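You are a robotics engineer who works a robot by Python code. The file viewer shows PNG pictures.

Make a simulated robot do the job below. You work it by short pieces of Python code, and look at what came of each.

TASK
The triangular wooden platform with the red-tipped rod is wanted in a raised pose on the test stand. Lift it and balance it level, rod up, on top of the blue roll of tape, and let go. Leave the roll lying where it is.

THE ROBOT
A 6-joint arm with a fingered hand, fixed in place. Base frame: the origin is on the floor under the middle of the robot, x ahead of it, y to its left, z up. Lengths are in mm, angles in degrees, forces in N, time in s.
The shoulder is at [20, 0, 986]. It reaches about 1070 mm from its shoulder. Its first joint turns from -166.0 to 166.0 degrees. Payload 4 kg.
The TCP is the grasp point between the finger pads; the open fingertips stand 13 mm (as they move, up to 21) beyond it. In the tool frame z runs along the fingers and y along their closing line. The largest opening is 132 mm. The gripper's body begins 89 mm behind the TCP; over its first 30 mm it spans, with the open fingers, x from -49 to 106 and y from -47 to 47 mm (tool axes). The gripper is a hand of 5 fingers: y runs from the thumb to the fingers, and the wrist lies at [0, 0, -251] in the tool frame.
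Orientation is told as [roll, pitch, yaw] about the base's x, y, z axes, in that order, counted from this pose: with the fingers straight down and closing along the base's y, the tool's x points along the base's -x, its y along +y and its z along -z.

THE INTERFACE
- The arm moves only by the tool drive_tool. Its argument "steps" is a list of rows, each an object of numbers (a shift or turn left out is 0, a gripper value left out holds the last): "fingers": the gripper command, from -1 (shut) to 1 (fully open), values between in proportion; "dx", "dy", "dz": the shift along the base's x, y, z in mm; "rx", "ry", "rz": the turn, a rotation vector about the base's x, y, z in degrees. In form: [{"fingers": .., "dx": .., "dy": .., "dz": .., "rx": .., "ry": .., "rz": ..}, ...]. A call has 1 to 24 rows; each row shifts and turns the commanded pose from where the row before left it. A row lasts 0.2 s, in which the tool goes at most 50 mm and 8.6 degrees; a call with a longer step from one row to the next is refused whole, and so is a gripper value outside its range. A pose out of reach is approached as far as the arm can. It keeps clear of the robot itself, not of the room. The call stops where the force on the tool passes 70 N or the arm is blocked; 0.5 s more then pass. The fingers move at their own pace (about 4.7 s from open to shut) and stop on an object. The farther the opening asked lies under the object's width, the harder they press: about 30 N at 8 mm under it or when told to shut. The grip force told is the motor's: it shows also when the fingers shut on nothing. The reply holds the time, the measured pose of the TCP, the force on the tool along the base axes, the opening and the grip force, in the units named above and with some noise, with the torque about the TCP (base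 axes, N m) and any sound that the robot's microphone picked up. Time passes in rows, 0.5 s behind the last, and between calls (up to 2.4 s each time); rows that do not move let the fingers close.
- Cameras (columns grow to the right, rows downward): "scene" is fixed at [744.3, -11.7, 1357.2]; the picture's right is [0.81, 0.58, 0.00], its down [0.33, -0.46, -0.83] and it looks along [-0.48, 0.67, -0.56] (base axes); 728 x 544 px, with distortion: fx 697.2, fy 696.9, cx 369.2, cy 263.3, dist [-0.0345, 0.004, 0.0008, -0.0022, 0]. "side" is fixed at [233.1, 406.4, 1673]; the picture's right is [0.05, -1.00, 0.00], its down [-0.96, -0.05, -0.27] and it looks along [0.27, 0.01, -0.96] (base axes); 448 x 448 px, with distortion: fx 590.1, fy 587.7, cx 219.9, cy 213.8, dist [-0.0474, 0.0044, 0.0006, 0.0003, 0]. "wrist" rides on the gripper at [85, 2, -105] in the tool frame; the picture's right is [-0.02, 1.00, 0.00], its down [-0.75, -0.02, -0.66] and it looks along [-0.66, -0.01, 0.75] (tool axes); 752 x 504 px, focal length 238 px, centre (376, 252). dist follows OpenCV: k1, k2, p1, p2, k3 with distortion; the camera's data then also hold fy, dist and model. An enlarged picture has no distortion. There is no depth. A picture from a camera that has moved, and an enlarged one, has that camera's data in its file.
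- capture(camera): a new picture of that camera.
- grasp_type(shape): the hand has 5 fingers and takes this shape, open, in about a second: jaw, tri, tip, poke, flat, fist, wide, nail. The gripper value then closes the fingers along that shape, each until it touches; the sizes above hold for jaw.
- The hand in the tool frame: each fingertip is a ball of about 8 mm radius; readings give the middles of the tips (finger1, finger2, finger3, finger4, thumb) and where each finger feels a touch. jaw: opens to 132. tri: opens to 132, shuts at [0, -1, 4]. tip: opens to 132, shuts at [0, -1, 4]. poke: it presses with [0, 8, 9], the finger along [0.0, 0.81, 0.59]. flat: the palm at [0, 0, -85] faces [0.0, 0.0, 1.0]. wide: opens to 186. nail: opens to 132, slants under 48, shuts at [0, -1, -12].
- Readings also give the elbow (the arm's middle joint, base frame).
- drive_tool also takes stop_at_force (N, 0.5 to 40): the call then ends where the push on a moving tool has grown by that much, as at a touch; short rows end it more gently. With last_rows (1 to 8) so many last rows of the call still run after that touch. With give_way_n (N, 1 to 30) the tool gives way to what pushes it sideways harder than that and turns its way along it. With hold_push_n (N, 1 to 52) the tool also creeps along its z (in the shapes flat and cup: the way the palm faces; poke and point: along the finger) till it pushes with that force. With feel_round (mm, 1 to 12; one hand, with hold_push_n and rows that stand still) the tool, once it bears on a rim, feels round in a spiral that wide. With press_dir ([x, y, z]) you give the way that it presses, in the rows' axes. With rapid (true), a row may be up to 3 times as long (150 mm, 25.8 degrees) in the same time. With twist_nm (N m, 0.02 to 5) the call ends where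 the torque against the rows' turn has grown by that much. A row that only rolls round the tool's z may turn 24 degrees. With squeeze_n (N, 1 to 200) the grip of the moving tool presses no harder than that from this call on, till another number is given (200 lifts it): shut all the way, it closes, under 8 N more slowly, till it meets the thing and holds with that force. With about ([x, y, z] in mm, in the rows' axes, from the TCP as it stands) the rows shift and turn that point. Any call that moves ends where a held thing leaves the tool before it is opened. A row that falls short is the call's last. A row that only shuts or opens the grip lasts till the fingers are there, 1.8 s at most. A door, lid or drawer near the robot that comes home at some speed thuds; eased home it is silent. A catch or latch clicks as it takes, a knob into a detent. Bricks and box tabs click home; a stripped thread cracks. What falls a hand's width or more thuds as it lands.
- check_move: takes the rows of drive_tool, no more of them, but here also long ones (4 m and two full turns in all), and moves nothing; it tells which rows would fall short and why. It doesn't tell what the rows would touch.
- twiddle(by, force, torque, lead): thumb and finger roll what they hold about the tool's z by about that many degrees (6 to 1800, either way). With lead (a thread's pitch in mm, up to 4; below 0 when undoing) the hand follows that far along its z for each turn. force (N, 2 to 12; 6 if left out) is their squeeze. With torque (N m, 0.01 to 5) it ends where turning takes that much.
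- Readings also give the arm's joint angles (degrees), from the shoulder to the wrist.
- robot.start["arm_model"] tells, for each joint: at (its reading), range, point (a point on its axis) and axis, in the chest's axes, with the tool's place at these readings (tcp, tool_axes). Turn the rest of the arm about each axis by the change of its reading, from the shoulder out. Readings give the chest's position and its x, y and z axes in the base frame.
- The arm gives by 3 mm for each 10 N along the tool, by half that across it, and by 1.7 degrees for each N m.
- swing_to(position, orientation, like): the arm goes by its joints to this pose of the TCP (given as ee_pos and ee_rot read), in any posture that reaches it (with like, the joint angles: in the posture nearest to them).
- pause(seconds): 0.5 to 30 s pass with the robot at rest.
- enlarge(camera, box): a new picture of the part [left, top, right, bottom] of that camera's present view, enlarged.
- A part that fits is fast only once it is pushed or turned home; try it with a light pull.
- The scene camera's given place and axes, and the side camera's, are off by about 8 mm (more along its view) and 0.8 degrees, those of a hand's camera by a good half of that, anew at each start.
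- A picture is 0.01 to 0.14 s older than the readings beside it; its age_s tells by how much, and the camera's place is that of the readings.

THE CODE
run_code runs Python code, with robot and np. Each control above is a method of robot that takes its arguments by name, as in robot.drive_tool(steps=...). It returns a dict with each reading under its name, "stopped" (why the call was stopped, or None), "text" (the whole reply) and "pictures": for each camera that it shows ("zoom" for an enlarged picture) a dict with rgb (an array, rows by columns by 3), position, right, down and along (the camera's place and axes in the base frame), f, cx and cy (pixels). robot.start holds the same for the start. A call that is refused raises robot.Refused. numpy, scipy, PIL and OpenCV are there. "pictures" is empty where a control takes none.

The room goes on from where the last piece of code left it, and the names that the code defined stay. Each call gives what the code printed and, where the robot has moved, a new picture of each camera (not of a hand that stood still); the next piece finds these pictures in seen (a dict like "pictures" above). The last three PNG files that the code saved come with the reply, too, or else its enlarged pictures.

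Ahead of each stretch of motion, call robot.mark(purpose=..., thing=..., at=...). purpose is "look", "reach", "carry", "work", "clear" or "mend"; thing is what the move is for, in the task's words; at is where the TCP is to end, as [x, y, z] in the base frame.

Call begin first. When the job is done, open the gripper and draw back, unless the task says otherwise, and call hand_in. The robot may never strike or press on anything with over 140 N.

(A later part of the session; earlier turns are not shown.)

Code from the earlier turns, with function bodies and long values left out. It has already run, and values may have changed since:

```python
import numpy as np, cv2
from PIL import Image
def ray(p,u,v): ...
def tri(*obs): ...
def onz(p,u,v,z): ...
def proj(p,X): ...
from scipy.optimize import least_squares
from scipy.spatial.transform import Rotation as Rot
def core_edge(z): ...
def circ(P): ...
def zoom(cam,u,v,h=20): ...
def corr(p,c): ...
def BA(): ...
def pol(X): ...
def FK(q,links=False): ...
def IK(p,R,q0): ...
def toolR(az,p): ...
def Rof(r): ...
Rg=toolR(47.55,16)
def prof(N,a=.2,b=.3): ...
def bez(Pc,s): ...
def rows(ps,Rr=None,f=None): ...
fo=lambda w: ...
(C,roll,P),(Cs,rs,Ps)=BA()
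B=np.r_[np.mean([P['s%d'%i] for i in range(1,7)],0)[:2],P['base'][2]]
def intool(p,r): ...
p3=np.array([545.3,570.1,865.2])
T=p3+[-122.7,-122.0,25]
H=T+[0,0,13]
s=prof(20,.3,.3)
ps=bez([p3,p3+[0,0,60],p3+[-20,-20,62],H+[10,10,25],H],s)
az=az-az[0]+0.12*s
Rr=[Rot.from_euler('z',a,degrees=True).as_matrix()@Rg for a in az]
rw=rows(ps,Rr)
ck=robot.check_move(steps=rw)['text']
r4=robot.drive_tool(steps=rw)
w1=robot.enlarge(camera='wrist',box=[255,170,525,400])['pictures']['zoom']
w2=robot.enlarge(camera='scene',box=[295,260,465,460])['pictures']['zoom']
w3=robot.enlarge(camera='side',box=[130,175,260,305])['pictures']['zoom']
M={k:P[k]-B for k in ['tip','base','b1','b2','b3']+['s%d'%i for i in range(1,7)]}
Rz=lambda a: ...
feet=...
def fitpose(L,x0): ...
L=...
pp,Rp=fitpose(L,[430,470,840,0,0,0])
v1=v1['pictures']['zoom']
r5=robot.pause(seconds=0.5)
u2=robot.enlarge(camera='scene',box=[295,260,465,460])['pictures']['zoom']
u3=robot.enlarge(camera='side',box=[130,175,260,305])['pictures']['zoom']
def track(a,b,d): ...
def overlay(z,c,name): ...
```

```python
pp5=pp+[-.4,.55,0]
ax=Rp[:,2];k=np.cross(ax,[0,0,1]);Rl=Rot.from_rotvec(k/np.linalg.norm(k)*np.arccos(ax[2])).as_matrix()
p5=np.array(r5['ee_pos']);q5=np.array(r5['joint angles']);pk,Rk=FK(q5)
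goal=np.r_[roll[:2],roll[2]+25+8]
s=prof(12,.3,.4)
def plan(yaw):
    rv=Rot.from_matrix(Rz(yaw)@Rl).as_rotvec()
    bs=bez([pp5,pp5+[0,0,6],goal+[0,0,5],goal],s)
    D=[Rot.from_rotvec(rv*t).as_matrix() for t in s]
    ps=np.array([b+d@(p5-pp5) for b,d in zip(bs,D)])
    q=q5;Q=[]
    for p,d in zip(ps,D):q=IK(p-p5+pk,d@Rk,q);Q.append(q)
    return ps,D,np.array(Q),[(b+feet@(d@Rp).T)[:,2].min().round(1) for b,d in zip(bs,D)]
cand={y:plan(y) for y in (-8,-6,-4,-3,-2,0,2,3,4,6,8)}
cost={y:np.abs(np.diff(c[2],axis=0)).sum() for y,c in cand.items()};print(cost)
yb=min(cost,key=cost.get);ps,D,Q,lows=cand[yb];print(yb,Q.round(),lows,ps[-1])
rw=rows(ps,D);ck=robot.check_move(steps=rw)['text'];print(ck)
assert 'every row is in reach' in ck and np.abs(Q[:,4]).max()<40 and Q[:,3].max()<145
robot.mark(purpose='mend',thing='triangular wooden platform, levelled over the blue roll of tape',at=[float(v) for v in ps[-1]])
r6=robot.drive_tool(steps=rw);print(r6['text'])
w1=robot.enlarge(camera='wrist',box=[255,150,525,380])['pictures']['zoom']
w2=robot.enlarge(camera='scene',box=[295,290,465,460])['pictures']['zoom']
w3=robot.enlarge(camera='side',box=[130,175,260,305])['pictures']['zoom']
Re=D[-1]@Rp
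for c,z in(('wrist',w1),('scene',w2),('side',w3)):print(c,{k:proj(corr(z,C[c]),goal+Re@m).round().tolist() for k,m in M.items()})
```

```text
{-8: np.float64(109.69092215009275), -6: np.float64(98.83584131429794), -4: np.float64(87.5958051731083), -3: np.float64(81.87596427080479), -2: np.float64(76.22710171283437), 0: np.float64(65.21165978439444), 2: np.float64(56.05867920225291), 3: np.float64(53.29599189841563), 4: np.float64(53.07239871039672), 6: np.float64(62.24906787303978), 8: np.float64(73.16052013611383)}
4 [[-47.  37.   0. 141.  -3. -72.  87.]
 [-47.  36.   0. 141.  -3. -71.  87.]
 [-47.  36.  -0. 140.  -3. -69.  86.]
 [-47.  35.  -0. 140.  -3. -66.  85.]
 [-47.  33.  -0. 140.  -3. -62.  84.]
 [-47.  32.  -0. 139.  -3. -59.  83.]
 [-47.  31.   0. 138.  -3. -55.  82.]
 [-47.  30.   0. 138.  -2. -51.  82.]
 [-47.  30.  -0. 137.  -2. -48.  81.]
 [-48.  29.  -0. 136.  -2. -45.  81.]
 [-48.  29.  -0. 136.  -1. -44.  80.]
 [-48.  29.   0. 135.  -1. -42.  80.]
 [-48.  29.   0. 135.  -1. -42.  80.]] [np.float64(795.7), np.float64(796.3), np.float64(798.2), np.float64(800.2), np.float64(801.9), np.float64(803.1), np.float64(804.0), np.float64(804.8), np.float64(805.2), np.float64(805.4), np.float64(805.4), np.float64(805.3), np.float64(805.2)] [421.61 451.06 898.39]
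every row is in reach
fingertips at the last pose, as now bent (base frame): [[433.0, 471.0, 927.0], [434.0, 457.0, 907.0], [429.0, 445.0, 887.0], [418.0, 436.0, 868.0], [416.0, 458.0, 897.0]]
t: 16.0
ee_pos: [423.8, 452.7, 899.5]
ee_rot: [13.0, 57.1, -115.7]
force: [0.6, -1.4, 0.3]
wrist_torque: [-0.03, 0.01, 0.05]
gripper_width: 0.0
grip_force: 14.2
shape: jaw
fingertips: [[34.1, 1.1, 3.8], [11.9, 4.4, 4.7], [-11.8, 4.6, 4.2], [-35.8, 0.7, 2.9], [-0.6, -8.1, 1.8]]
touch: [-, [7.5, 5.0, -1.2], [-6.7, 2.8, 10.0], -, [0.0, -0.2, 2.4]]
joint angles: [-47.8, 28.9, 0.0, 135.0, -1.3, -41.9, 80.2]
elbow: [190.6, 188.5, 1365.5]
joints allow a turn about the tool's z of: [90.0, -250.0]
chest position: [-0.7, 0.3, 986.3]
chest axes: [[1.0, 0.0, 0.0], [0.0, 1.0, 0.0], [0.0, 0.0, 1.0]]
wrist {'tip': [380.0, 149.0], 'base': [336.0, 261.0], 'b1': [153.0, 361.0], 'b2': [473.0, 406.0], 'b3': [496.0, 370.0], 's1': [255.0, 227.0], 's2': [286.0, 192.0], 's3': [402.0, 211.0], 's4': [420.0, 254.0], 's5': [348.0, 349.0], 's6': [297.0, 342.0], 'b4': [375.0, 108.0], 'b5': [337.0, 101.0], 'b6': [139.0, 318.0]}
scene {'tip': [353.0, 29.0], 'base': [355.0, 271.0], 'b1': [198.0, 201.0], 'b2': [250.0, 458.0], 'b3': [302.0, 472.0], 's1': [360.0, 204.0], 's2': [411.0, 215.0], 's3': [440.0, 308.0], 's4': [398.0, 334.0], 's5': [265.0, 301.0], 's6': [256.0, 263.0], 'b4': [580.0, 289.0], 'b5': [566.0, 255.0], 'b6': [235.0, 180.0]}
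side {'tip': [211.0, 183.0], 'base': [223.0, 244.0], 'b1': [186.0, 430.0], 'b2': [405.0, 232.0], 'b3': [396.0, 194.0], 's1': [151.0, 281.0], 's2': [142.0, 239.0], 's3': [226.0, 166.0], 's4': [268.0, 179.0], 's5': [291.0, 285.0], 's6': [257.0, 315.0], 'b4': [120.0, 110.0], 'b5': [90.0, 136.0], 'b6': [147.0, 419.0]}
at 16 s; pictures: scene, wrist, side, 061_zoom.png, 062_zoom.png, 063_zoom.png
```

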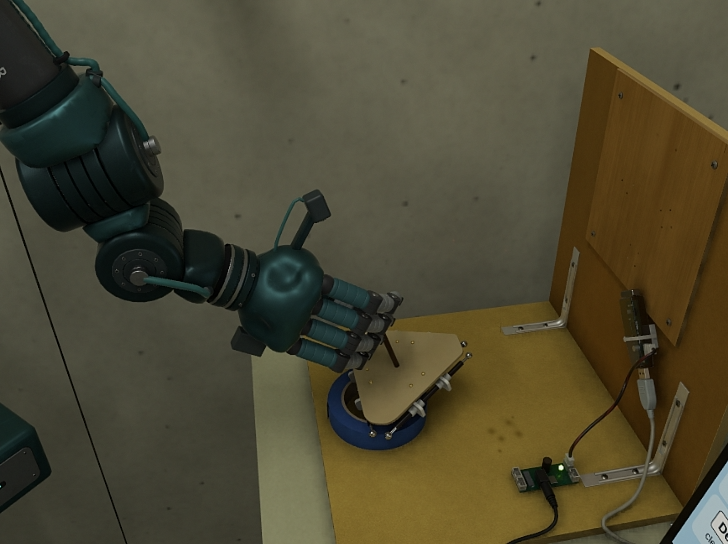

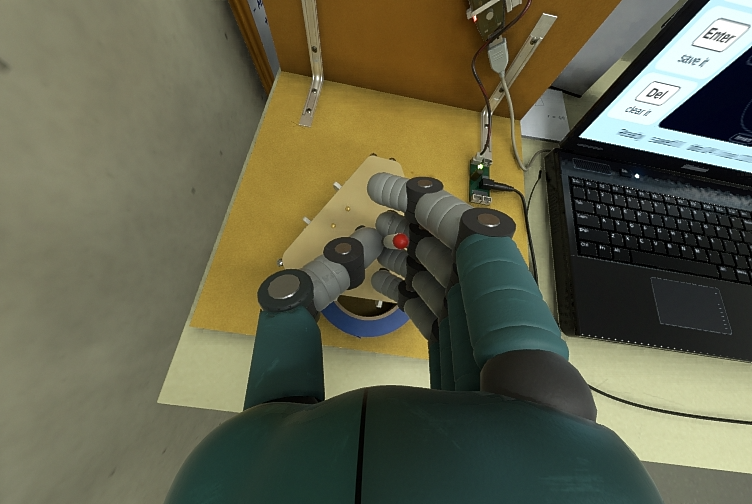

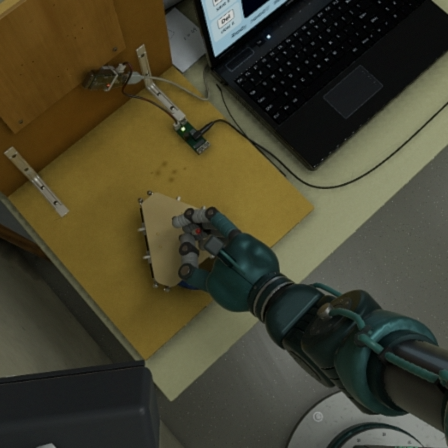

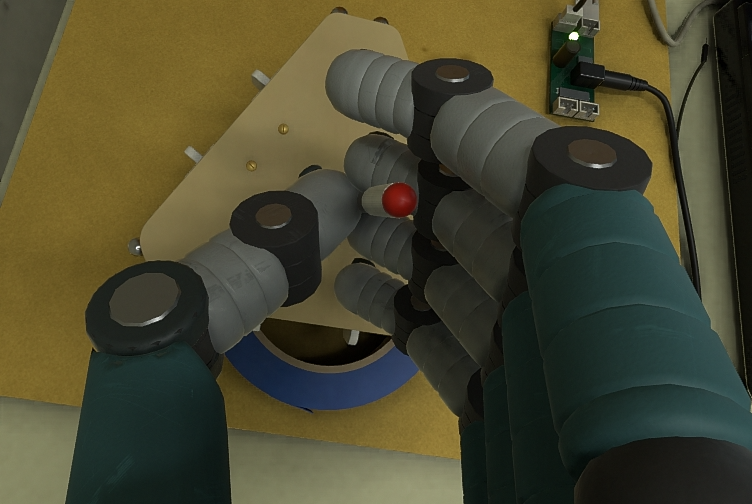

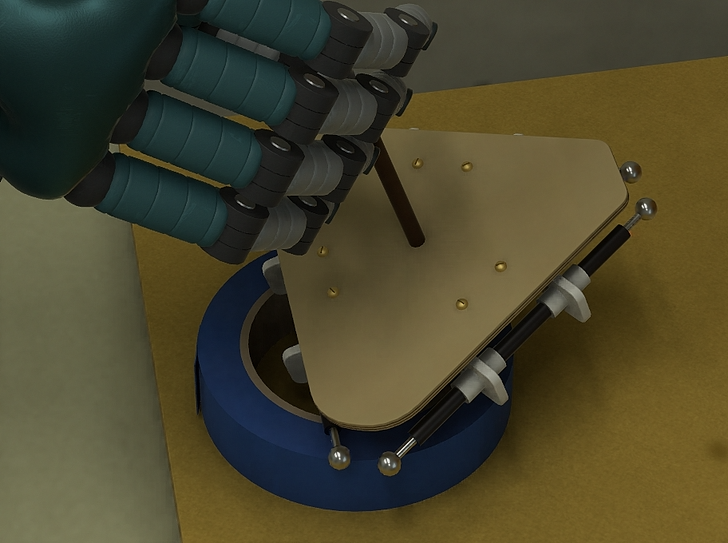

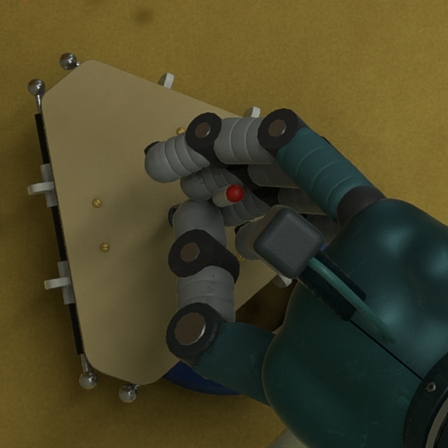

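```python
L=[('scene',w2,dict(s1=(418,163),s2=(466,167),s3=(501,266),s4=(462,304),s5=(333,292),s6=(322,251),b2=(339,458),b3=(389,463),b4=(646,208),b5=(631,171))),
('side',w3,dict(s1=(105,247),s2=(97,203),b4=(68,61),b5=(37,88),b6=(88,380),b1=(128,394),tip=(235,193))),
('wrist',w1,dict(s1=(251,165),s2=(284,129),tip=(399,200)))]
pp6,Rp6=fitpose(L,[430,470,840,0,0,0])
F=pp6+feet@Rp6.T;print(np.c_[F,np.linalg.norm(F[:,:2]-roll[:2],axis=1)])
print({k:pp6+Rp6@M[k] for k in M if k[0]=='b'})
print('rod in tool',Rp6[:,2]@Rof(r6),(pp6+Rp6@[0,0,65]-r6['ee_pos'])@Rof(r6),(pp6+Rp6@M['tip']-r6['ee_pos'])@Rof(r6))
v1=robot.enlarge(camera='wrist',box=[340,200,440,290])['pictures']['zoom']
Image.fromarray(v1['rgb']).save('o0.png')
overlay(robot.enlarge(camera='scene',box=[315,355,440,455])['pictures']['zoom'],'scene','o1.png')
overlay(robot.enlarge(camera='wrist',box=[300,270,430,355])['pictures']['zoom'],'wrist','o2.png')
```

```text
rms 1.05 pos [436.07 473.13 834.82] rv [17.28 -8.25 -2.03] axis [-0.15 -0.29  0.94] tilt 19.15
[[387.57 457.5  795.97  36.75]
 [416.59 429.76 791.85  24.24]
 [488.48 447.33 808.47  64.69]
 [497.71 484.43 821.43  80.17]
 [443.16 536.56 829.16  85.89]
 [404.91 527.21 820.32  76.79]]
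{'base': array([436.16, 473.09, 834.82]), 'b1': array([360.76, 490.46, 812.81]), 'b2': array([451.91, 402.42, 799.58]), 'b3': array([468.78, 406.49, 803.54]), 'b4': array([498.21, 523.51, 844.39]), 'b5': array([485.43, 535.74, 846.28]), 'b6': array([364.62, 506.53, 818.38])}
rod in tool [ 0.61  0.17 -0.77] [-1.45  0.98  4.13] [ 22.5    7.88 -25.8 ]
at 16 s; pictures: o0.png, o1.png, o2.png
```

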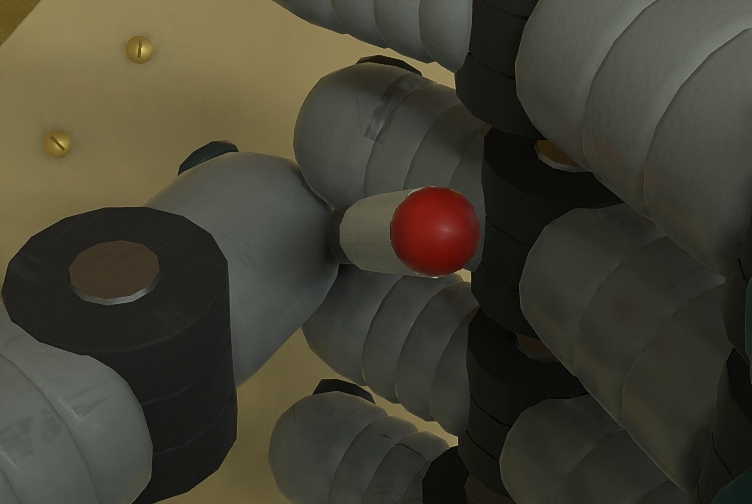

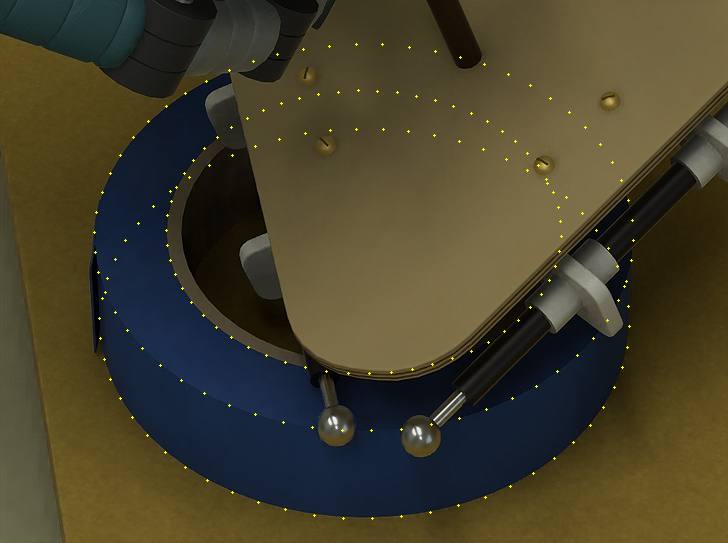

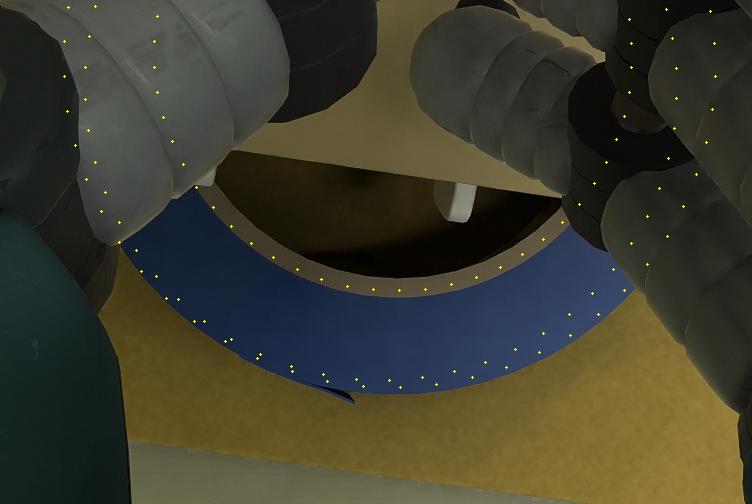

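```python
def level(Rp):
    ax=Rp[:,2];k=np.cross(ax,[0,0,1]);return Rot.from_rotvec(k/np.linalg.norm(k)*np.arccos(ax[2])).as_matrix()
piv=feet[1]*[55/59,55/59,1]
final=np.r_[roll[:2],roll[2]+25]
Re=level(Rp6)@Rp6
sh=(final+Re@piv)-(pp6+Rp6@piv)+[0,0,4];print(sh)
p6=np.array(r6['ee_pos']);s=prof(12,.3,.4)
ps=bez([p6,p6+[0,0,17],p6+sh*[.1,.1,0]+[0,0,16],p6+sh+[0,0,6],p6+sh],s);print((ps-p6).round(1).tolist())
robot.mark(purpose='mend',thing='triangular wooden platform, low feet onto the blue roll of tape',at=[float(v) for v in ps[-1]])
r7=robot.drive_tool(steps=rows(ps));print(r7['text'])
w1=robot.enlarge(camera='wrist',box=[255,150,525,380])['pictures']['zoom']
w2=robot.enlarge(camera='scene',box=[295,290,465,460])['pictures']['zoom']
w3=robot.enlarge(camera='side',box=[140,185,270,315])['pictures']['zoom']
for c,z in(('wrist',w1),('scene',w2),('side',w3)):print(c,{k:proj(corr(z,C[c]),pp6+sh+Rp6@m).round().tolist() for k,m in M.items()})
```

```text
[-17.07 -30.35   8.07]
[[0.0, 0.0, 0.0], [-0.0, -0.0, 0.8], [-0.0, -0.1, 3.3], [-0.3, -0.5, 7.4], [-1.8, -3.1, 12.2], [-4.5, -8.0, 14.1], [-7.4, -13.2, 14.2], [-10.3, -18.4, 13.7], [-13.0, -23.1, 12.6], [-15.1, -26.8, 11.4], [-16.4, -29.2, 10.0], [-17.0, -30.2, 8.7], [-17.1, -30.4, 8.1]]
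t: 18.6
ee_pos: [406.7, 420.7, 908.3]
ee_rot: [12.9, 57.1, -115.8]
force: [-0.8, 0.3, -0.7]
wrist_torque: [-0.01, 0.01, -0.01]
gripper_width: 0.0
grip_force: 14.0
shape: jaw
fingertips: [[34.1, 1.1, 3.8], [11.9, 4.4, 4.7], [-11.8, 4.6, 4.2], [-35.8, 0.7, 2.9], [-0.6, -8.1, 1.8]]
touch: [-, [8.0, 6.3, -2.5], [-6.6, 3.2, 10.4], -, [-0.2, 0.4, 2.7]]
joint angles: [-45.8, 25.7, 0.0, 140.4, -3.8, -43.9, 77.5]
elbow: [184.0, 165.3, 1377.5]
joints allow a turn about the tool's z of: [90.0, -250.0]
chest position: [-0.7, 0.3, 986.3]
chest axes: [[1.0, 0.0, 0.0], [0.0, 1.0, 0.0], [0.0, 0.0, 1.0]]
wrist {'tip': [394.0, 190.0], 'base': [329.0, 195.0], 'b1': [151.0, 281.0], 'b2': [445.0, 325.0], 'b3': [470.0, 294.0], 's1': [249.0, 159.0], 's2': [280.0, 121.0], 's3': [397.0, 146.0], 's4': [412.0, 190.0], 's5': [337.0, 281.0], 's6': [290.0, 273.0], 'b4': [377.0, 18.0], 'b5': [336.0, 8.0], 'b6': [135.0, 241.0]}
scene {'tip': [225.0, 55.0], 'base': [326.0, 254.0], 'b1': [185.0, 193.0], 'b2': [242.0, 478.0], 'b3': [292.0, 484.0], 's1': [329.0, 175.0], 's2': [379.0, 178.0], 's3': [409.0, 281.0], 's4': [368.0, 320.0], 's5': [239.0, 308.0], 's6': [230.0, 265.0], 'b4': [560.0, 219.0], 'b5': [546.0, 182.0], 'b6': [220.0, 162.0]}
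side {'tip': [281.0, 201.0], 'base': [210.0, 215.0], 'b1': [160.0, 400.0], 'b2': [376.0, 205.0], 'b3': [368.0, 166.0], 's1': [139.0, 252.0], 's2': [131.0, 207.0], 's3': [215.0, 134.0], 's4': [256.0, 150.0], 's5': [276.0, 261.0], 's6': [243.0, 290.0], 'b4': [99.0, 62.0], 'b5': [68.0, 88.0], 'b6': [122.0, 387.0]}
at 19 s; pictures: scene, wrist, side, 069_zoom.png, 070_zoom.png, 071_zoom.png
```

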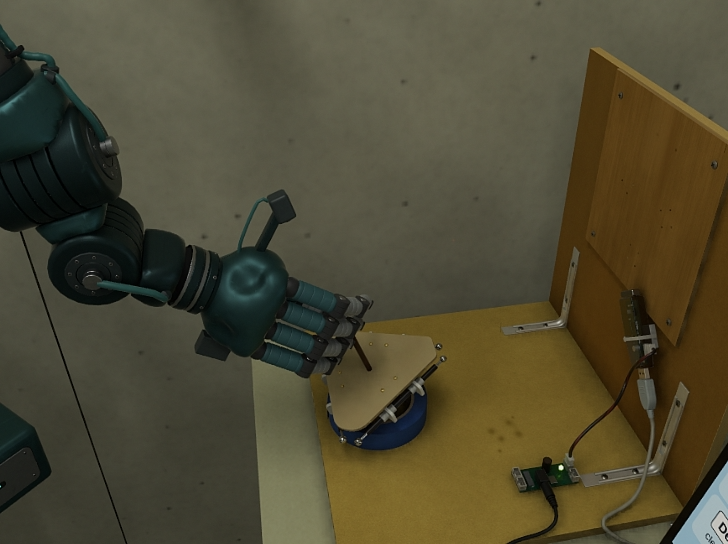

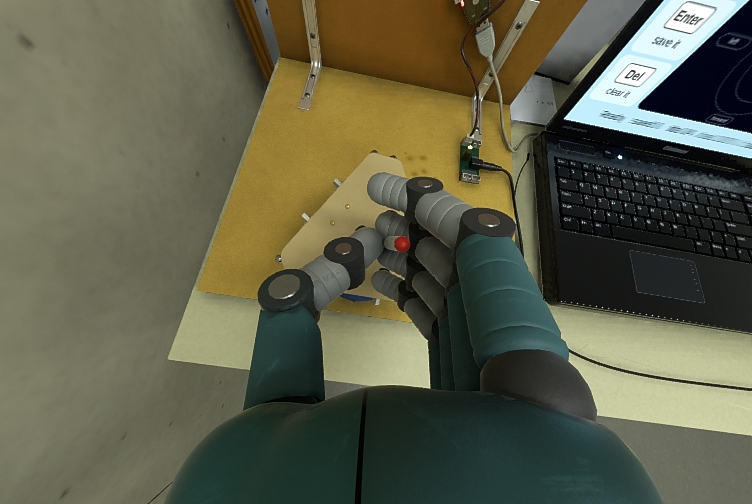

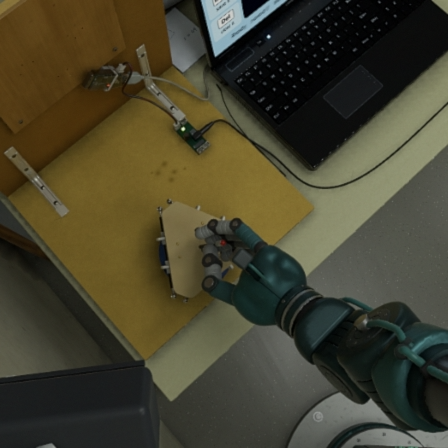

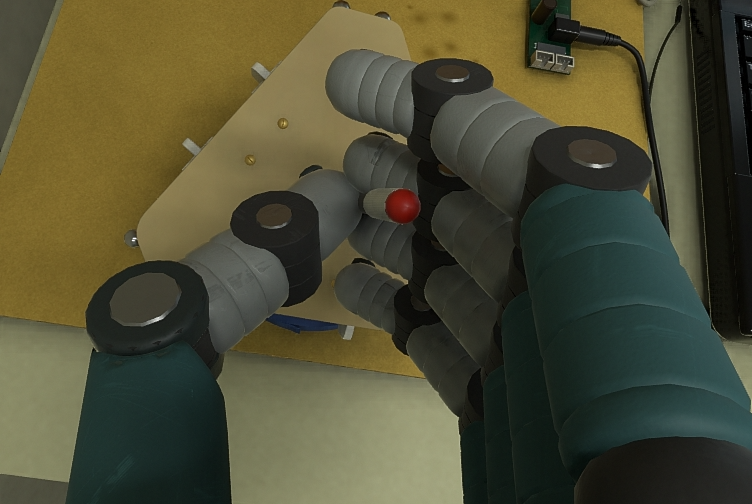

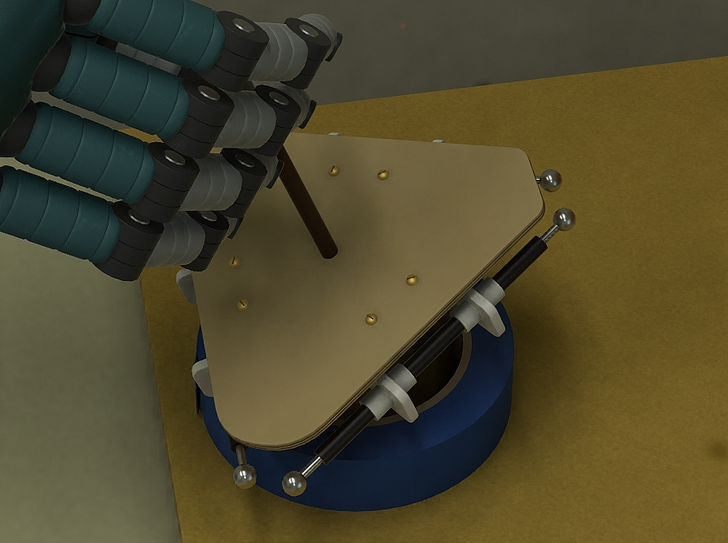

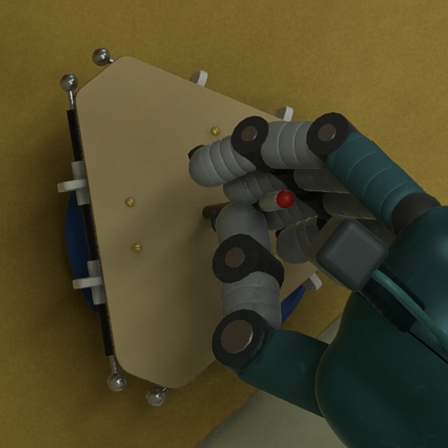

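```python
L=[('scene',w2,dict(s1=(334,171),s2=(383,175),s3=(412,281),s4=(371,319),s5=(243,305),s6=(234,262),b2=(245,476),b3=(294,483),b4=(564,219),b5=(550,180))),
('side',w3,dict(s1=(138,247),s2=(130,202),s3=(215,131),b4=(101,57),b5=(69,83),b6=(117,382),b1=(156,396),tip=(285,199))),
('wrist',w1,dict(s1=(250,160),s2=(283,123),tip=(402,206)))]
pp7,Rp7=fitpose(L,[430,470,840,0,0,0])
F=pp7+feet@Rp7.T;print(np.c_[F,np.linalg.norm(F[:,:2]-roll[:2],axis=1)])
print('rod in tool',Rp7[:,2]@Rof(r7),(pp7+Rp7@[0,0,65]-r7['ee_pos'])@Rof(r7))
p7=np.array(r7['ee_pos']);q7=np.array(r7['joint angles']);pk,Rk=FK(q7)
Rl=level(Rp7);rv=Rot.from_matrix(Rl).as_rotvec();Re=Rl@Rp7
a=pp7+Rp7@piv;b=final+Re@piv;print(a,b)
s=np.r_[0,0,prof(16,.3,.4)];u=np.minimum(1,np.arange(len(s))/4)
D=[Rot.from_rotvec(rv*t).as_matrix() for t in s]
ps=np.array([a+(b+[0,0,-0.7]-a)*uu+d@(p7-a) for uu,d in zip(u,D)])
q=q7
for p,d in zip(ps,D):q=IK(p-p7+pk,d@Rk,q);print(p,q.round())
rw=rows(ps,D);print(robot.check_move(steps=rw)['text'])
```

```text
rms 1.89 pos [419.84 443.17 843.51] rv [19.19 -8.6  -3.  ] axis [-0.16 -0.32  0.93] tilt 21.03
[[371.28 429.63 803.96  57.62]
 [399.9  401.6  799.01  56.62]
 [471.98 417.5  816.51  59.57]
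 [481.7  453.98 830.77  57.69]
 [427.92 506.64 840.07  53.95]
 [389.57 498.19 830.76  56.95]]
rod in tool [ 0.59  0.18 -0.79] [-2.03  1.08  4.8 ]
[401.52 404.97 800.44] [400.23 403.25 797.23]
[406.7 420.7 908.3] [-46.  26.   0. 140.  -4. -44.  78.]
[406.38 420.27 907.32] [-46.  26.   0. 141.  -4. -44.  77.]
[406.06 419.84 906.35] [-46.  26.  -0. 141.  -4. -44.  77.]
[405.9  419.76 905.31] [-46.  26.  -0. 141.  -4. -44.  77.]
[406.1  420.4  904.14] [-46.  26.  -0. 140.  -3. -43.  78.]
[406.95 422.18 903.79] [-46.  26.  -0. 139.  -2. -41.  78.]
[408.14 424.66 903.24] [-47.  25.   0. 138.  -1. -38.  79.]
[409.66 427.82 902.43] [-48.  25.   0. 137.  -0. -35.  80.]
[411.26 431.17 901.44] [-48.  25.   0. 135.   1. -31.  80.]
[412.86 434.49 900.32] [-49.  25.  -0. 134.   1. -27.  80.]
[414.43 437.76 899.07] [-49.  25.  -0. 132.   2. -24.  81.]
[415.98 441.   897.7 ] [-50.  25.   0. 130.   3. -20.  81.]
[417.51 444.19 896.2 ] [-50.  25.   0. 129.   4. -17.  81.]
[418.81 446.89 894.81] [-51.  25.  -0. 127.   4. -14.  81.]
[419.86 449.07 893.6 ] [-51.  26.   0. 126.   5. -11.  81.]
[420.66 450.75 892.63] [-51.  26.   0. 125.   5. -10.  80.]
[421.23 451.94 891.9 ] [-51.  26.  -0. 124.   5.  -8.  80.]
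[421.57 452.65 891.46] [-51.  26.   0. 124.   5.  -7.  80.]
[421.68 452.88 891.32] [-51.  26.   0. 123.   5.  -7.  80.]
every row is in reach
fingertips at the last pose, as now bent (base frame): [[435.0, 480.0, 909.0], [430.0, 462.0, 895.0], [422.0, 444.0, 881.0], [410.0, 429.0, 868.0], [415.0, 459.0, 887.0]]
at 19 s; pictures: scene, wrist, side
```

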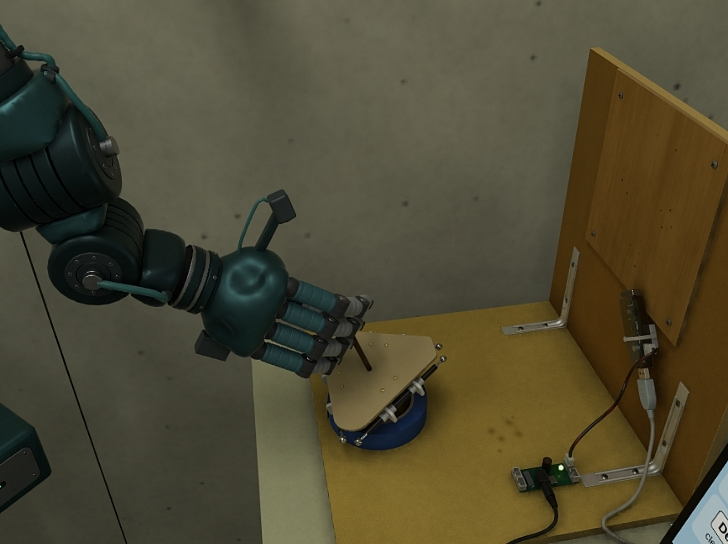

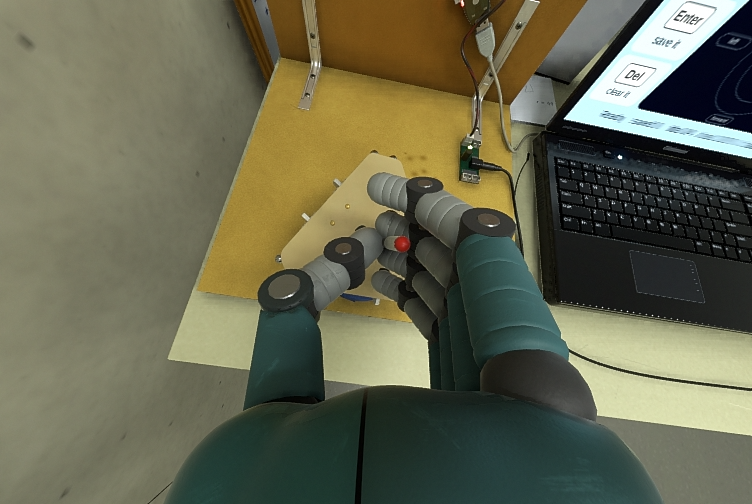

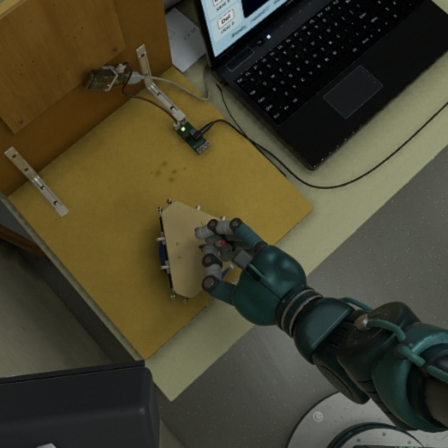

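```python
ps=np.array([a+(b+[0,0,-1.3]-a)*uu+d@(p7-a) for uu,d in zip(u,D)])
robot.mark(purpose='carry',thing='triangular wooden platform, laid level on the blue roll of tape',at=[float(v) for v in ps[-1]])
r8=robot.drive_tool(steps=rows(ps,D),stop_at_force=9);print(r8['stopped'],r8['text'])
w1=robot.enlarge(camera='wrist',box=[255,130,525,360])['pictures']['zoom']
w2=robot.enlarge(camera='scene',box=[295,290,465,460])['pictures']['zoom']
w3=robot.enlarge(camera='side',box=[135,185,265,315])['pictures']['zoom']
for c,z in(('wrist',w1),('scene',w2),('side',w3)):print(c,{k:proj(corr(z,C[c]),final+Re@m).round().tolist() for k,m in M.items()})
```

```text
None t: 22.5
ee_pos: [419.9, 453.0, 890.1]
ee_rot: [13.1, 36.0, -115.4]
force: [-0.2, 0.5, 2.1]
wrist_torque: [-0.07, -0.03, 0.0]
gripper_width: 0.0
grip_force: 14.2
shape: jaw
fingertips: [[34.1, 1.1, 3.8], [11.9, 4.4, 4.7], [-11.8, 4.6, 4.2], [-35.8, 0.7, 2.9], [-0.6, -8.1, 1.8]]
touch: [-, [7.7, 6.1, -2.8], [-7.2, 2.7, 9.6], -, [0.2, 0.4, 3.2]]
joint angles: [-51.5, 26.0, 0.0, 123.6, 5.3, -7.4, 80.1]
elbow: [169.8, 182.5, 1375.0]
joints allow a turn about the tool's z of: [90.0, -250.0]
chest position: [-0.7, 0.3, 986.3]
chest axes: [[1.0, 0.0, 0.0], [0.0, 1.0, 0.0], [0.0, 0.0, 1.0]]
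wrist {'tip': [403.0, 246.0], 'base': [330.0, 238.0], 'b1': [149.0, 318.0], 'b2': [441.0, 369.0], 'b3': [467.0, 339.0], 's1': [251.0, 199.0], 's2': [283.0, 162.0], 's3': [400.0, 190.0], 's4': [413.0, 235.0], 's5': [336.0, 323.0], 's6': [289.0, 315.0], 'b4': [383.0, 59.0], 'b5': [342.0, 48.0], 'b6': [134.0, 278.0]}
scene {'tip': [354.0, 49.0], 'base': [355.0, 288.0], 'b1': [202.0, 215.0], 'b2': [246.0, 474.0], 'b3': [297.0, 488.0], 's1': [362.0, 221.0], 's2': [412.0, 232.0], 's3': [438.0, 326.0], 's4': [396.0, 352.0], 's5': [264.0, 317.0], 's6': [257.0, 279.0], 'b4': [580.0, 309.0], 'b5': [567.0, 274.0], 'b6': [239.0, 195.0]}
side {'tip': [195.0, 153.0], 'base': [206.0, 213.0], 'b1': [166.0, 398.0], 'b2': [388.0, 206.0], 'b3': [379.0, 167.0], 's1': [135.0, 249.0], 's2': [127.0, 207.0], 's3': [211.0, 136.0], 's4': [252.0, 150.0], 's5': [273.0, 256.0], 's6': [239.0, 285.0], 'b4': [108.0, 79.0], 'b5': [77.0, 104.0], 'b6': [127.0, 385.0]}
at 23 s; pictures: scene, wrist, side, 076_zoom.png, 077_zoom.png, 078_zoom.png
```

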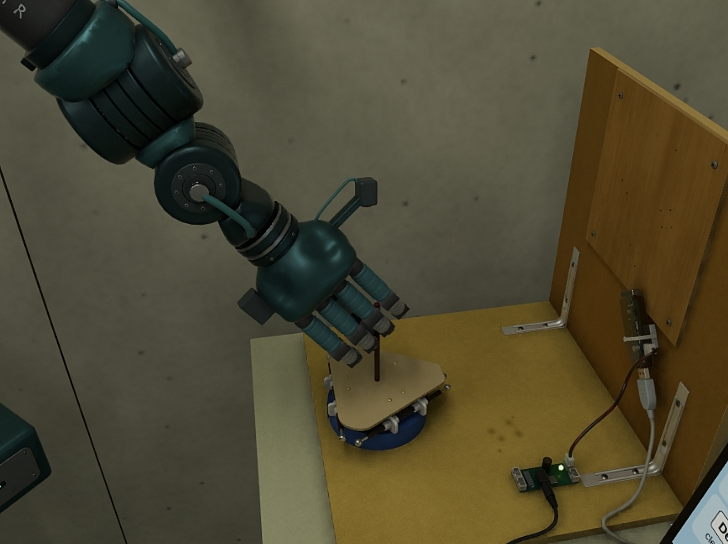

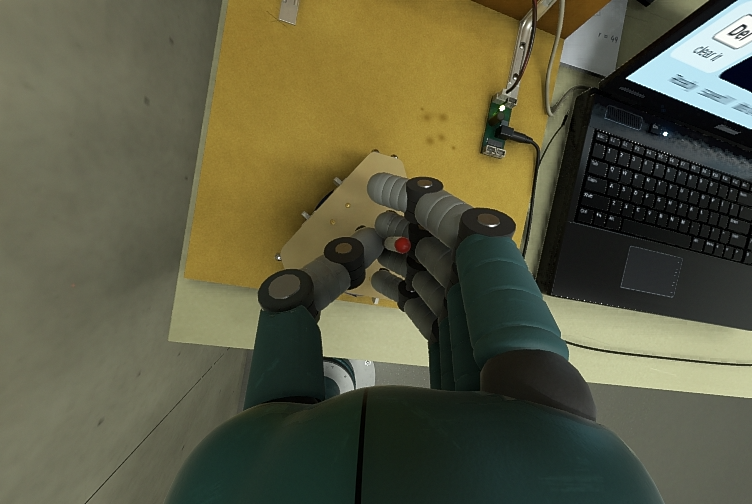

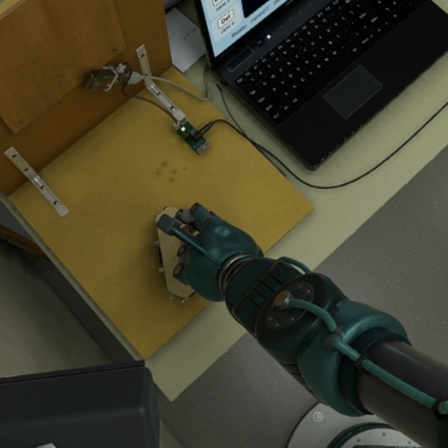

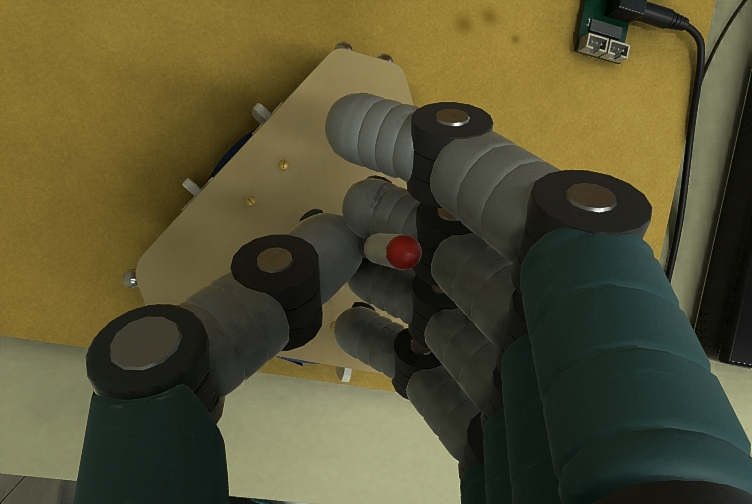

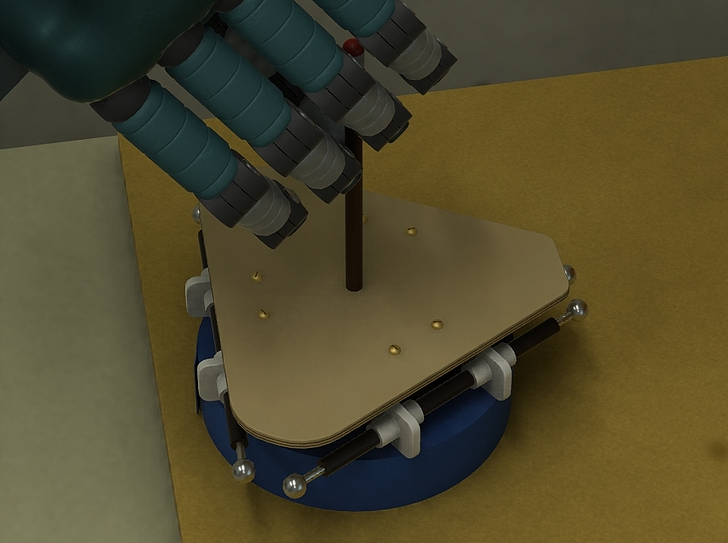

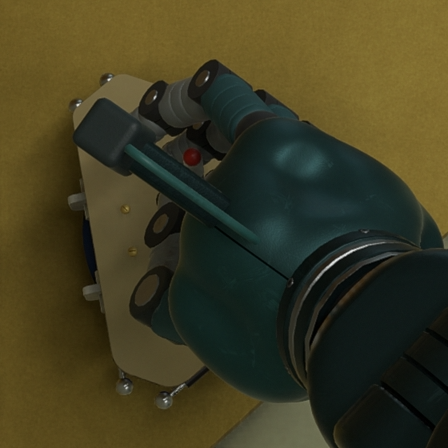

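```python
L8=[('scene',w2,dict(s2=(412,231),s3=(437,325),s4=(395,350),s5=(264,314),s6=(258,276),b2=(243,471),b3=(294,486),b4=(577,310))),
('side',w3,dict(s1=(132,252),s2=(125,209),b4=(108,79),b5=(76,105),b6=(124,386),b1=(164,400),tip=(192,157)))]
pp8,Rp8=fitpose(L8,[424,453,822,0,0,0]);print('off centre',pp8-final)
assert np.linalg.norm(pp8-final)<3 and Rp8[2,2]>0.9995
R8=Rof(r8);p8=np.array(r8['ee_pos']);c=p8+R8@[0,1.5,3]
D=[Rot.from_rotvec(-np.radians(t)*R8[:,1]).as_matrix() for t in (0,3,6.5,9,10)]
ps=np.array([c+d@(p8-c) for d in D])
robot.mark(purpose='clear',thing='triangular wooden platform',at=[float(v) for v in ps[-1]])
r9=robot.drive_tool(steps=rows(ps,D,[0,fo(14),fo(14),fo(18),fo(22)]));print(r9['stopped'],r9['text'])
x1=robot.enlarge(camera='wrist',box=[255,130,525,360])['pictures']['zoom']
x2=robot.enlarge(camera='scene',box=[295,290,465,460])['pictures']['zoom']
x3=robot.enlarge(camera='side',box=[135,185,265,315])['pictures']['zoom']
print(track(w2,x2,L8[0][2]))
```

```text
rms 0.78 pos [423.12 453.59 821.79] rv [-0.15 -0.11 -3.56] axis [-0.  0.  1.] tilt 0.19
off centre [-0.91  0.76 -0.44]
None t: 23.8
ee_pos: [419.6, 455.3, 889.8]
ee_rot: [11.8, 26.1, -118.0]
force: [-0.6, 0.3, 0.8]
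wrist_torque: [-0.03, 0.01, -0.03]
gripper_width: 20.7
grip_force: 0.0
shape: jaw
fingertips: [[35.2, 16.4, 5.5], [12.5, 18.9, 4.9], [-12.3, 18.8, 4.8], [-35.2, 16.7, 4.9], [0.1, -19.8, 3.0]]
joint angles: [-52.9, 27.1, 0.0, 116.1, 7.7, 9.2, 80.4]
elbow: [164.1, 194.8, 1371.2]
joints allow a turn about the tool's z of: [90.0, -250.0]
chest position: [-0.7, 0.3, 986.3]
chest axes: [[1.0, 0.0, 0.0], [0.0, 1.0, 0.0], [0.0, 0.0, 1.0]]
{'s2': [22.579999923706055, -15.420000076293945], 's3': [2.880000114440918, 0.6399999856948853], 's4': [-5.539999961853027, 9.149999618530273], 's5': [20.559999465942383, -4.159999847412109], 's6': [2.9700000286102295, -0.07000000029802322], 'b2': [2.2200000286102295, -0.05000000074505806], 'b3': [2.130000114440918, 0.15000000596046448], 'b4': [3.1700000762939453, 1.0399999618530273]}
at 24 s; pictures: scene, wrist, side, 081_zoom.png, 082_zoom.png, 083_zoom.png
```

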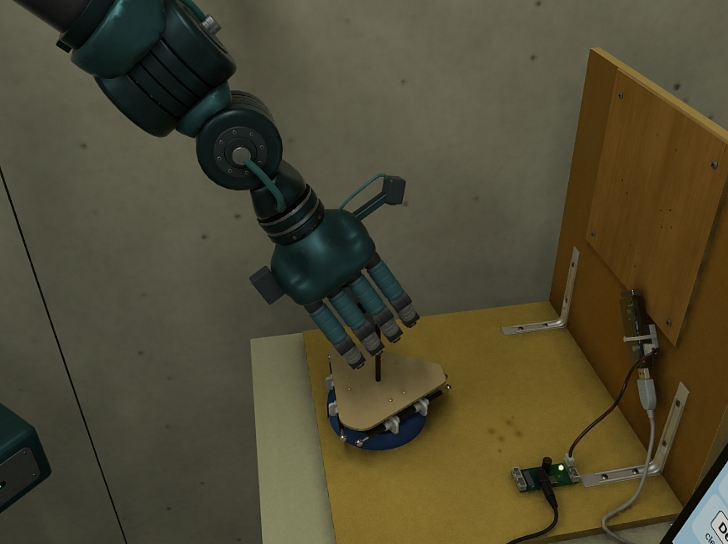

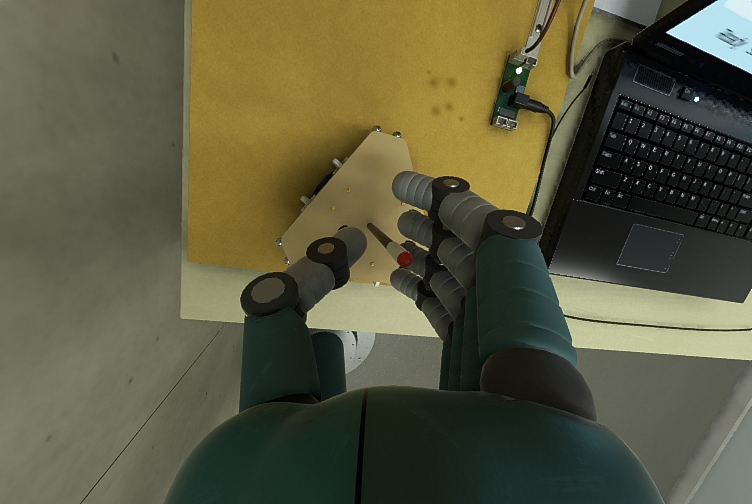

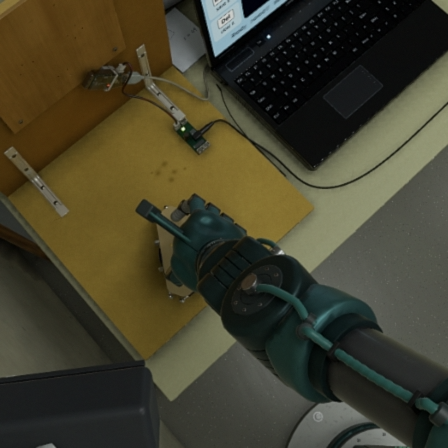

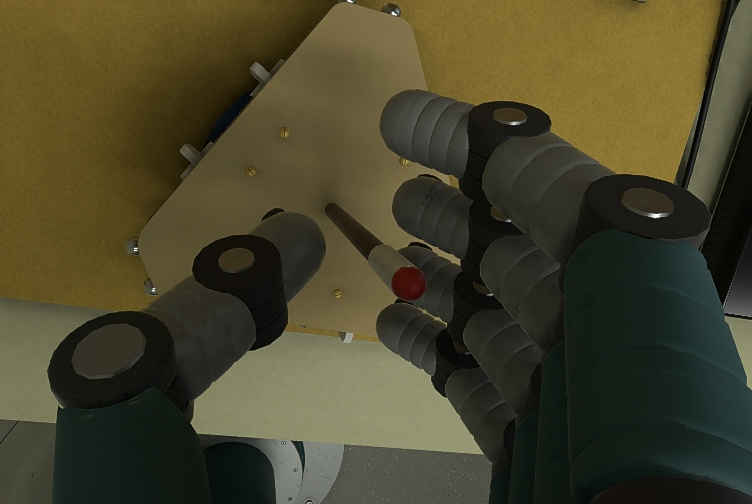

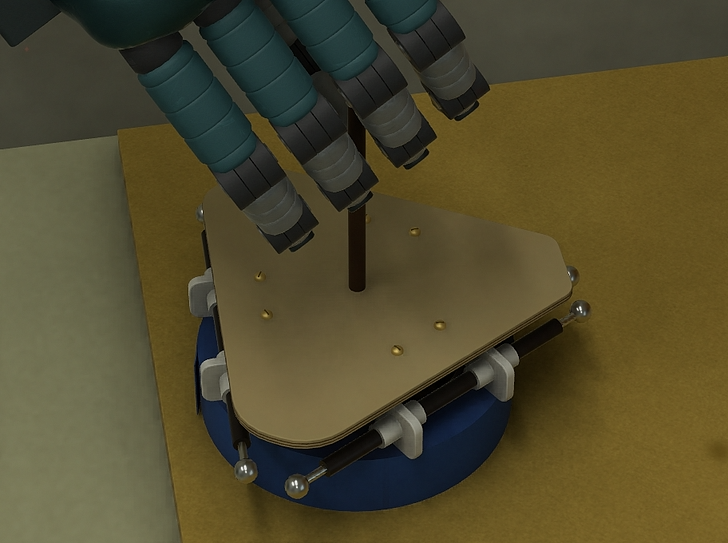

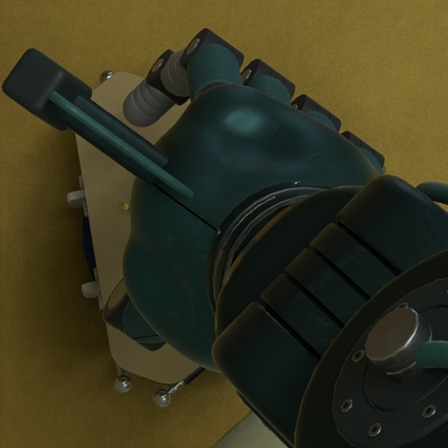

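```python
p9=np.array(r9['ee_pos']);end=p9+[-45,-50,135]
s=prof(18,.35,.3)
ps=bez([p9,p9+[0,0,60],p9+[-10,-11,100],end],s)
rw=rows(ps,None,1.0);ck=robot.check_move(steps=rw)['text'];assert 'every row is in reach' in ck
robot.mark(purpose='clear',thing='triangular wooden platform',at=[float(v) for v in end])
r10=robot.drive_tool(steps=rw);print(r10['stopped'],r10['text'])
f2=robot.enlarge(camera='scene',box=[295,290,465,460])['pictures']['zoom']
f3=robot.enlarge(camera='side',box=[135,185,265,315])['pictures']['zoom']
f1=robot.enlarge(camera='wrist',box=[295,100,445,230])['pictures']['zoom']
overlay(f2,'scene','f2.png');Image.fromarray(f3['rgb']).save('f3.png');Image.fromarray(f1['rgb']).save('f1.png')
```

```text
None t: 28.0
ee_pos: [374.9, 404.8, 1024.1]
ee_rot: [11.8, 26.1, -118.0]
force: [-0.6, 0.7, 0.0]
wrist_torque: [-0.01, 0.04, 0.01]
gripper_width: 131.9
grip_force: 0.0
shape: jaw
fingertips: [[34.6, 73.9, 5.5], [11.8, 73.5, 5.5], [-12.6, 74.2, 5.0], [-34.8, 74.1, 6.0], [-0.2, -76.9, 3.4]]
joint angles: [-53.9, 9.2, 0.0, 117.8, 8.9, 25.3, 78.7]
elbow: [84.3, 88.9, 1428.6]
joints allow a turn about the tool's z of: [90.0, -250.0]
chest position: [-0.7, 0.3, 986.3]
chest axes: [[1.0, 0.0, 0.0], [0.0, 1.0, 0.0], [0.0, 0.0, 1.0]]
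at 28 s; pictures: scene, wrist, side, f2.png, f3.png, f1.png
```

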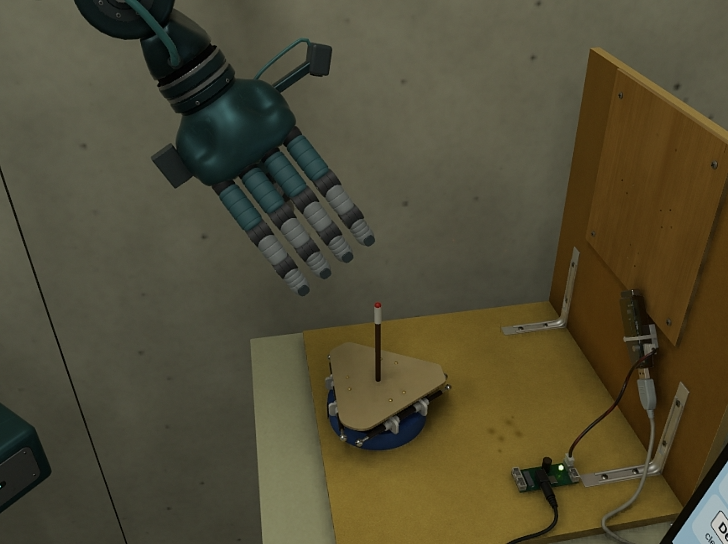

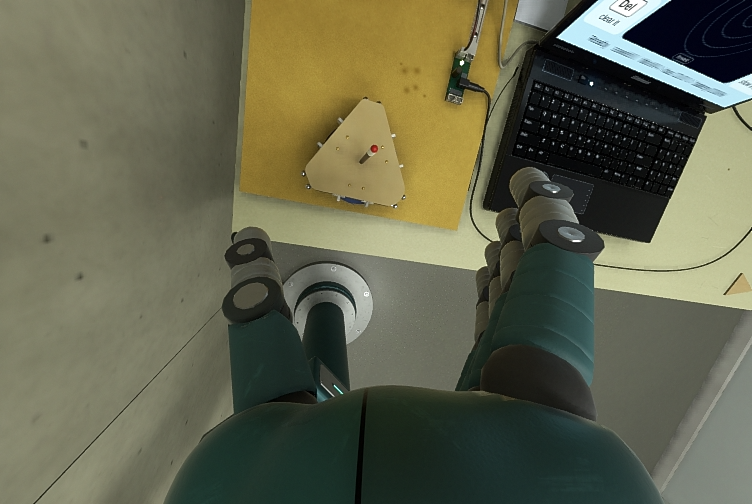

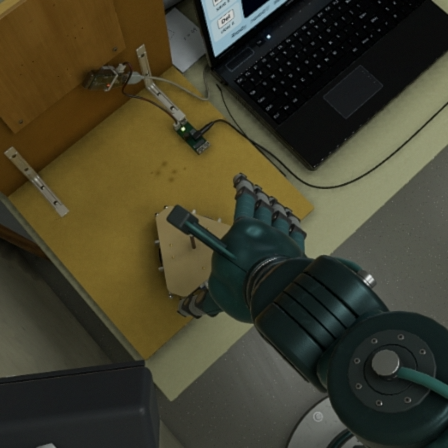

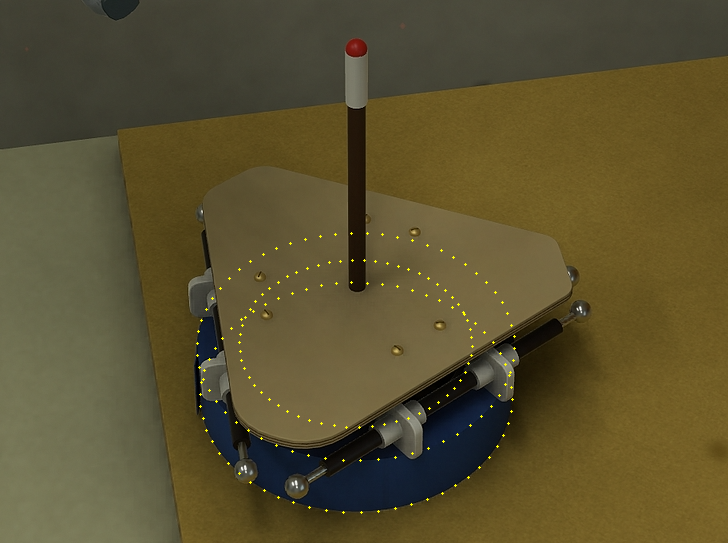

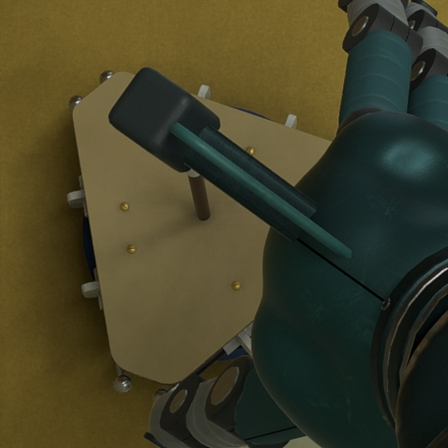

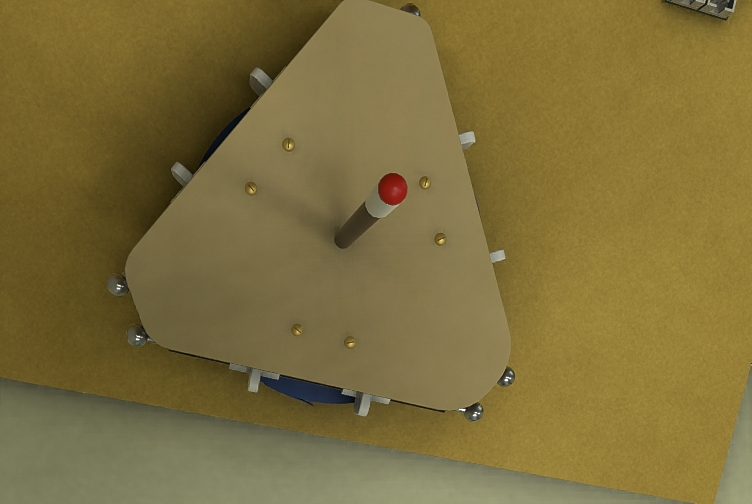

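```python
pf,Rf=fitpose([('scene',f2,dict(tip=(356,48),s2=(415,232),s3=(440,325),s4=(397,350),s5=(267,315),s6=(260,276),b2=(245,471),b3=(297,486),b4=(580,310))),
('side',f3,dict(s1=(132,249),s2=(125,207),s6=(236,286),b4=(108,77),b5=(76,103),b6=(123,383)))],[424,453,822,0,0,0])
print('off centre',pf-final)
```

```text
rms 0.66 pos [424.07 453.9  821.97] rv [-0.16 -0.02 -3.7 ] axis [-0.  0.  1.] tilt 0.16
off centre [ 0.05  1.06 -0.26]
at 28 s; pictures: none, as the robot has not moved
```

Request:
hand_in()

```text
Handed in.
```

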